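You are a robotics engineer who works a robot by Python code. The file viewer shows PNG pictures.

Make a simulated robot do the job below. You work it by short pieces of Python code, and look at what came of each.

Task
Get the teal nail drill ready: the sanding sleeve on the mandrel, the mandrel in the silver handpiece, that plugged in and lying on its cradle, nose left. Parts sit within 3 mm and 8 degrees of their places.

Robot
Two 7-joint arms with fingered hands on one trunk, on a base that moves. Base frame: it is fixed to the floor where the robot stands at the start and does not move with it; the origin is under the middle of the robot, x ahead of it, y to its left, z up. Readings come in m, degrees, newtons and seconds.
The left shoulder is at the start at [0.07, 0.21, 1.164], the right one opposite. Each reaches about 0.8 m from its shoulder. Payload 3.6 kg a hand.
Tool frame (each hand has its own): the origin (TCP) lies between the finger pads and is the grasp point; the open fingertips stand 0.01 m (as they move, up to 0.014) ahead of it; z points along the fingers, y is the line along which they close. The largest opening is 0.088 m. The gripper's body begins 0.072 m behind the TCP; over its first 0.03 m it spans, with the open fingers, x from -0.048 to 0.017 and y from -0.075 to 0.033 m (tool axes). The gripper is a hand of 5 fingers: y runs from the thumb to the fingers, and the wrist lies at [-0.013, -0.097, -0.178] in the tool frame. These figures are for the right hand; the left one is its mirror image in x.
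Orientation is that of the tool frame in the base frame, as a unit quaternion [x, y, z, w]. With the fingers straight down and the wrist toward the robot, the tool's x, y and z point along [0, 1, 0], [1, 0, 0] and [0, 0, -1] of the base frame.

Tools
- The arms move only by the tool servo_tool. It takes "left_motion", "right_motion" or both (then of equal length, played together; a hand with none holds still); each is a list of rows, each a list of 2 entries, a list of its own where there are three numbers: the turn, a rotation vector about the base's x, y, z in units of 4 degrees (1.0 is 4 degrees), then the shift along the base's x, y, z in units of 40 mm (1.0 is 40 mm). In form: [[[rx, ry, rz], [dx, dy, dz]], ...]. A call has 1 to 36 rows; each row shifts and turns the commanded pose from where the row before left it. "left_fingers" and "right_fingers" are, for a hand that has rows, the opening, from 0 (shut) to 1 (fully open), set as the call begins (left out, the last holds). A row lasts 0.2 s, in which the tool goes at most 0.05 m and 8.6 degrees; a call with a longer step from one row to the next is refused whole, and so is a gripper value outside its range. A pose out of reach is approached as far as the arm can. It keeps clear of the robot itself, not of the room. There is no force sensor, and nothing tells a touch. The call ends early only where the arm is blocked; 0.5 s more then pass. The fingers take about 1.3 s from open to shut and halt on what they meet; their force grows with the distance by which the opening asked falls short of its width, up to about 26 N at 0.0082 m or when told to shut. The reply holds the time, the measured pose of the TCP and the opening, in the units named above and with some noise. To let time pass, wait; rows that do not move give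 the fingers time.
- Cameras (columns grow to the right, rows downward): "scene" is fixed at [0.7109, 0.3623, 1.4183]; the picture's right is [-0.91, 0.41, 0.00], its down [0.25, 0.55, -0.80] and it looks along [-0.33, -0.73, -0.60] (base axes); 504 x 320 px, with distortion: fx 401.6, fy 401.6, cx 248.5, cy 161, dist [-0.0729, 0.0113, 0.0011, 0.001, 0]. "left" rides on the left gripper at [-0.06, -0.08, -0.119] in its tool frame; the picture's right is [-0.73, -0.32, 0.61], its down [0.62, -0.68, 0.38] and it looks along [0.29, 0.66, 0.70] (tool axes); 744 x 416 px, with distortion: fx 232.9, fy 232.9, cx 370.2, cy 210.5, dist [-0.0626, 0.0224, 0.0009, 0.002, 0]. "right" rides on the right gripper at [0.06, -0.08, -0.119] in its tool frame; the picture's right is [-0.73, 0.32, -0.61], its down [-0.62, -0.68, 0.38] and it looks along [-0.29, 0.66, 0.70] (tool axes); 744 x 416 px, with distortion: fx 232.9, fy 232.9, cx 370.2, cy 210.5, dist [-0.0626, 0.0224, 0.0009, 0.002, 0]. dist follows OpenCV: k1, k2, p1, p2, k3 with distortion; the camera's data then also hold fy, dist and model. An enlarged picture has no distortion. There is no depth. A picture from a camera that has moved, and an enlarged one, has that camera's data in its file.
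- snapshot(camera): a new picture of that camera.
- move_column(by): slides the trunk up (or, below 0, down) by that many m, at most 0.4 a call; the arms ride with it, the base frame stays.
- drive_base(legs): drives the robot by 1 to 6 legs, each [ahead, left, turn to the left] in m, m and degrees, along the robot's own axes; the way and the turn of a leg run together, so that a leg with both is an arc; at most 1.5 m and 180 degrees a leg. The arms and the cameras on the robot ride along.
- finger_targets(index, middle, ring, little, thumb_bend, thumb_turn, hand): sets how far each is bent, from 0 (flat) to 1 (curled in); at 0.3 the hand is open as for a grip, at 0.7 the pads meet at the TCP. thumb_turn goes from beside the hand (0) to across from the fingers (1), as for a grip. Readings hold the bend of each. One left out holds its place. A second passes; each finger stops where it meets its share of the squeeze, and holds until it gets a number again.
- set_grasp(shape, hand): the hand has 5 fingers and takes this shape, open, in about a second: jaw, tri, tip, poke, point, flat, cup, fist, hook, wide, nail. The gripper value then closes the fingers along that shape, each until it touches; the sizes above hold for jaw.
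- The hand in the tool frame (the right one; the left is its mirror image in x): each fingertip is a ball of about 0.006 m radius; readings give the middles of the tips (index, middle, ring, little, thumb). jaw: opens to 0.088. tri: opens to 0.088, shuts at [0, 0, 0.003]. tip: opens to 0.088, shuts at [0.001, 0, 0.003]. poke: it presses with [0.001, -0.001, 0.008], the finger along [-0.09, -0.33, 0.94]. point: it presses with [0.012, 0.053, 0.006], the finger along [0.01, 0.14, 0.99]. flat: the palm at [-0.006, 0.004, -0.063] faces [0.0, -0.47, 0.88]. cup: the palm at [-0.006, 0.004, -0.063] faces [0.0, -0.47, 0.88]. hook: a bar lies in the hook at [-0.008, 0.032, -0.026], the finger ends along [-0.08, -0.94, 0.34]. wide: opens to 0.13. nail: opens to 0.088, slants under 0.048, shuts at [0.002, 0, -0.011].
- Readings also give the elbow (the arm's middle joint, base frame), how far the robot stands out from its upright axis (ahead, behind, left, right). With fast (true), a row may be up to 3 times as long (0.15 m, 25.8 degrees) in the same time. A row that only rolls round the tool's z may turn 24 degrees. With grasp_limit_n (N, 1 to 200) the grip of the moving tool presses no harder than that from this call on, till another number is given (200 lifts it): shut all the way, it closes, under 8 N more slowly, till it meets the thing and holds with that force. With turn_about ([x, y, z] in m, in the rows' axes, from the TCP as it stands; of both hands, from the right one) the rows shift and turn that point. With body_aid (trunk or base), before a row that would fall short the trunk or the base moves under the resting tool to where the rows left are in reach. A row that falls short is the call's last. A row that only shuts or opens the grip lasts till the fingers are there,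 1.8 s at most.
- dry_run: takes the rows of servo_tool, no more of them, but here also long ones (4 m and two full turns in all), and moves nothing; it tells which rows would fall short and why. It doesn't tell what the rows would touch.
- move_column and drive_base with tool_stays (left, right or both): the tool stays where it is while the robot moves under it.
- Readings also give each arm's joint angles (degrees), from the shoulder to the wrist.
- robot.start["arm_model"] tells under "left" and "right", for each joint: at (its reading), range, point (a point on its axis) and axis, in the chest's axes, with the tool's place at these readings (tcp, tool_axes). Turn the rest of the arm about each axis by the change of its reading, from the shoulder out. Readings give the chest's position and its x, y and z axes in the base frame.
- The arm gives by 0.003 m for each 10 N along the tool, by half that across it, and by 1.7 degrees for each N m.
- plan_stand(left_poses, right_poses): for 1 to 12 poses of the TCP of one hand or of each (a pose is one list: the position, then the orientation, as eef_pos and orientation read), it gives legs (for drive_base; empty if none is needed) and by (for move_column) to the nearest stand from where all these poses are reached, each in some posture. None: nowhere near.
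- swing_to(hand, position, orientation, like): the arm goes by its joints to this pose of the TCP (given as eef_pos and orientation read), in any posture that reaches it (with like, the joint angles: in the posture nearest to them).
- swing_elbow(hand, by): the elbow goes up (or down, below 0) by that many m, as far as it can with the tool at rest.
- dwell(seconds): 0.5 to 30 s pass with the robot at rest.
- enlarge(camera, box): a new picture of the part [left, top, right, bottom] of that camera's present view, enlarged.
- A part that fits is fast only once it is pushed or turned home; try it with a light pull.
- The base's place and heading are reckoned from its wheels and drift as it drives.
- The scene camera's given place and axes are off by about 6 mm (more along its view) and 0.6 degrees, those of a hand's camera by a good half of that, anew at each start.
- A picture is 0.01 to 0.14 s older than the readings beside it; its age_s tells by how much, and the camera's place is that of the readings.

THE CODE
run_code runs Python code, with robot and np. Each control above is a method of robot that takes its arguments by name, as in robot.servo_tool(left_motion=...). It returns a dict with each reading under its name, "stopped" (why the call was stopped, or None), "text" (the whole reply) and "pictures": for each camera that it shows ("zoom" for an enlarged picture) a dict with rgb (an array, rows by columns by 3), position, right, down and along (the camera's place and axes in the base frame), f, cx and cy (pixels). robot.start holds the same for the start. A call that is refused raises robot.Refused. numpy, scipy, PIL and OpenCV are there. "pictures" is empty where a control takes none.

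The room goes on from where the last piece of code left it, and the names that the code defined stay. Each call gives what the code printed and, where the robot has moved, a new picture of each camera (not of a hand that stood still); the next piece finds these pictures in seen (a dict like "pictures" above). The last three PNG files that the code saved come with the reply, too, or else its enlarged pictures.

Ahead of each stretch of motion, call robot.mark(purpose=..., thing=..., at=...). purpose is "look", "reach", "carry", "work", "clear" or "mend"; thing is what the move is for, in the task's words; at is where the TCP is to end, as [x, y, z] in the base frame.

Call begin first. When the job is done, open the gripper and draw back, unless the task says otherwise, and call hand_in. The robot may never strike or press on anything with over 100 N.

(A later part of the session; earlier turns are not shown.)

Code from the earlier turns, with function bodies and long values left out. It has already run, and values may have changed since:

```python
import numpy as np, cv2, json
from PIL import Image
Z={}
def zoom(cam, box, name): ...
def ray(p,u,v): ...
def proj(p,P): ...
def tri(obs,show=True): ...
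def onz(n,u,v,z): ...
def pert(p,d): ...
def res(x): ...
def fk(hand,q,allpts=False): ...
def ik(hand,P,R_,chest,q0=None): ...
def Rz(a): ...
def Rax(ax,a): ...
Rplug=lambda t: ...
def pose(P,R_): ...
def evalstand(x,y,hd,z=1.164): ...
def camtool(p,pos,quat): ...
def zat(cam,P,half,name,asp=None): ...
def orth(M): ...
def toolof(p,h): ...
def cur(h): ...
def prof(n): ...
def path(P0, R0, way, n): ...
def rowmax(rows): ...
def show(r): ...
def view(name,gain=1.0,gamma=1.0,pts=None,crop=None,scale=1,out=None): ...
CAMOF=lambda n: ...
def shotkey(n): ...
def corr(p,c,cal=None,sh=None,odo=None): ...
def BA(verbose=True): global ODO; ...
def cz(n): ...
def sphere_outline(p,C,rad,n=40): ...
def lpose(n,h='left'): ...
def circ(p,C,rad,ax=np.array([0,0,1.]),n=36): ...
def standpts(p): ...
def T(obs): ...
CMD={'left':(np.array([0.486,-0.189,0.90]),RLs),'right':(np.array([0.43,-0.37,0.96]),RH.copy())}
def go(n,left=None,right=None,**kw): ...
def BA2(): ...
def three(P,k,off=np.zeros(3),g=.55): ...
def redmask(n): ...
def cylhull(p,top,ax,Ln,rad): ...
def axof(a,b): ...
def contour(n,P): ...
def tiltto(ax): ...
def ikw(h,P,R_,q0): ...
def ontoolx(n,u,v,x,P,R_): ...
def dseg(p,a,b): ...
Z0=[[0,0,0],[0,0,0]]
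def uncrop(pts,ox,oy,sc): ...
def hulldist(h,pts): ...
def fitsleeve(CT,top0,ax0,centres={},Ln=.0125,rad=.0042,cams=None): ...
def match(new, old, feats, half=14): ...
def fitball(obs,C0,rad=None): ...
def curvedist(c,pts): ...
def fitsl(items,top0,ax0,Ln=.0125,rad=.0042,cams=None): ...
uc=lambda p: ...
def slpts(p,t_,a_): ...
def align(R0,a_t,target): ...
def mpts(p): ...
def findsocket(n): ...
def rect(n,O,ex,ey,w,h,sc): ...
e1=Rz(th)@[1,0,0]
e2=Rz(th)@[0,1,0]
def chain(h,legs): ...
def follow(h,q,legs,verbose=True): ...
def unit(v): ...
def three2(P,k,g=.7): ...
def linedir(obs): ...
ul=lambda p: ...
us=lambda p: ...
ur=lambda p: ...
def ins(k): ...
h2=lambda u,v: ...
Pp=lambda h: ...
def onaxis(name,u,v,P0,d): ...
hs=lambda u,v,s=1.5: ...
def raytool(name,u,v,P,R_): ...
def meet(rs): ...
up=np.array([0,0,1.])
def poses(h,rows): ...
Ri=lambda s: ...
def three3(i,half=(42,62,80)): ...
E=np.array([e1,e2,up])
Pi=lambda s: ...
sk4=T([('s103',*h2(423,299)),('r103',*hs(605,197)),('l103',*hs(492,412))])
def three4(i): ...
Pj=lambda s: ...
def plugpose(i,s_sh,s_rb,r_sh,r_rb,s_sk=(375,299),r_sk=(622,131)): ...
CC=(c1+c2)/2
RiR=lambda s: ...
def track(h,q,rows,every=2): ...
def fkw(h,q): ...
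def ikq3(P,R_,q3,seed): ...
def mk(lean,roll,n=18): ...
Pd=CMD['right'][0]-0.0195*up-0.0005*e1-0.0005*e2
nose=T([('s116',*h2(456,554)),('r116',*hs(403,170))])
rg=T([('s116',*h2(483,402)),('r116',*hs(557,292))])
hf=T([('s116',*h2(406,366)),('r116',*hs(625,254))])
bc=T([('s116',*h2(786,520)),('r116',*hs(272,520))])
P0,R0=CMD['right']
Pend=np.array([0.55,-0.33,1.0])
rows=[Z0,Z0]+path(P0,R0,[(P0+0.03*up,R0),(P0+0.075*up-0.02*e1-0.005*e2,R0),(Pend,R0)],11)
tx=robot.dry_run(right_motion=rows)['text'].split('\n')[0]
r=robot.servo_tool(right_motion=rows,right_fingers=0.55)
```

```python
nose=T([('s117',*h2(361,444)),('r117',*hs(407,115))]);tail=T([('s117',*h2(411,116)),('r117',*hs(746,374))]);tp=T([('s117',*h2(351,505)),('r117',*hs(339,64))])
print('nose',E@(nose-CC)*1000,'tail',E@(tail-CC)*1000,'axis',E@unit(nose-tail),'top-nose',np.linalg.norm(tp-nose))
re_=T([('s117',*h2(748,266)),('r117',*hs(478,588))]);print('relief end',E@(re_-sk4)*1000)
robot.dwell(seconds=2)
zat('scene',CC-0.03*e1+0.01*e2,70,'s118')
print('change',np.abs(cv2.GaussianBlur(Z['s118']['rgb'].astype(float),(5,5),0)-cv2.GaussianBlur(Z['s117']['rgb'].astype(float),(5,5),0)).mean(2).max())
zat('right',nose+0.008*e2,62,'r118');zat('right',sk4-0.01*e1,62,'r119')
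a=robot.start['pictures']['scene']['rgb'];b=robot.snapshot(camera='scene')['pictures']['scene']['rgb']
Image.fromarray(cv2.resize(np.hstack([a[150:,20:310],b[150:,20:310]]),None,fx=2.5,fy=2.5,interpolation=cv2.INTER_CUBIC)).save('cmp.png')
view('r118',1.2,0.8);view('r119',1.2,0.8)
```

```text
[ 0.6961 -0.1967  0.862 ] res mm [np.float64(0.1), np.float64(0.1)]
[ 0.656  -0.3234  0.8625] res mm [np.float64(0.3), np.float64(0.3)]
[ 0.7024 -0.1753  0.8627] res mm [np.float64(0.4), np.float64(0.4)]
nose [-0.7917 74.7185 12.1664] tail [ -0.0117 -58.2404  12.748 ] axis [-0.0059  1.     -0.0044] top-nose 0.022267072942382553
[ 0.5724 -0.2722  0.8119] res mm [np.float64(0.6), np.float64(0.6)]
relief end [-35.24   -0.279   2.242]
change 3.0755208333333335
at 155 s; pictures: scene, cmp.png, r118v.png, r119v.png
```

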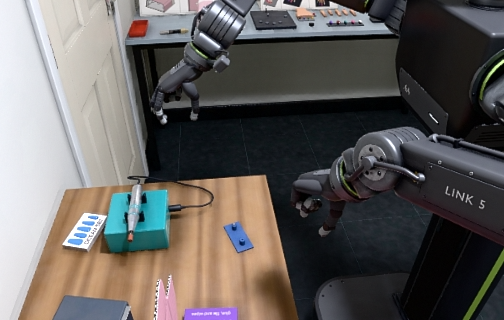

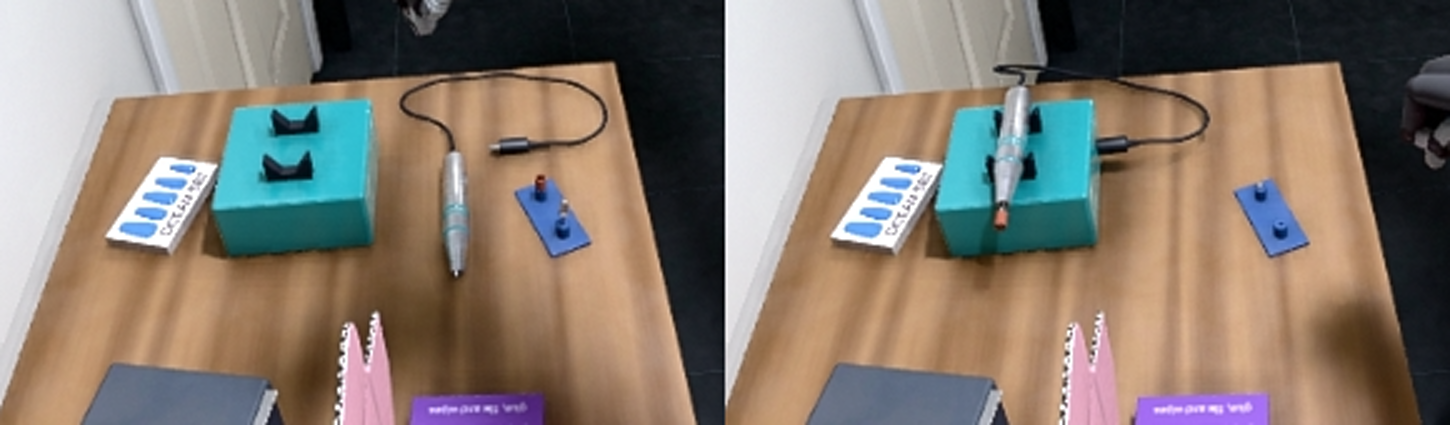

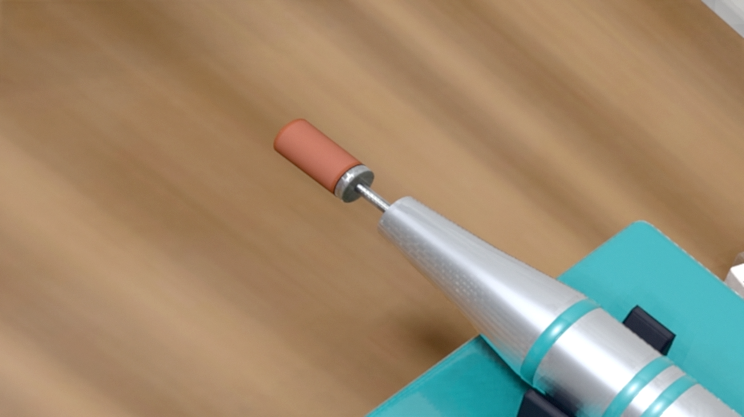

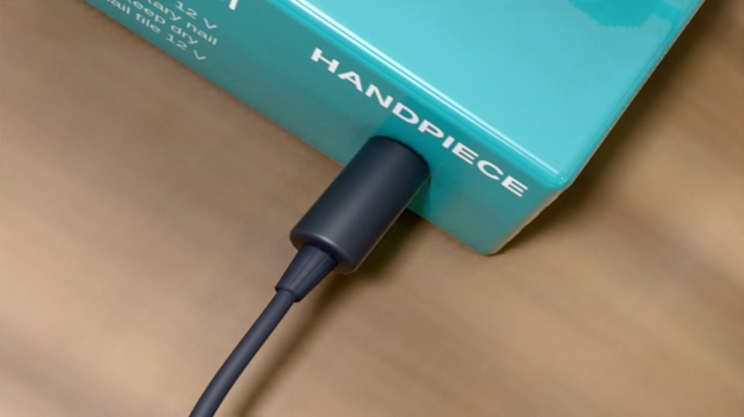

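Request:
hand_in()

```text
Handed in.
```

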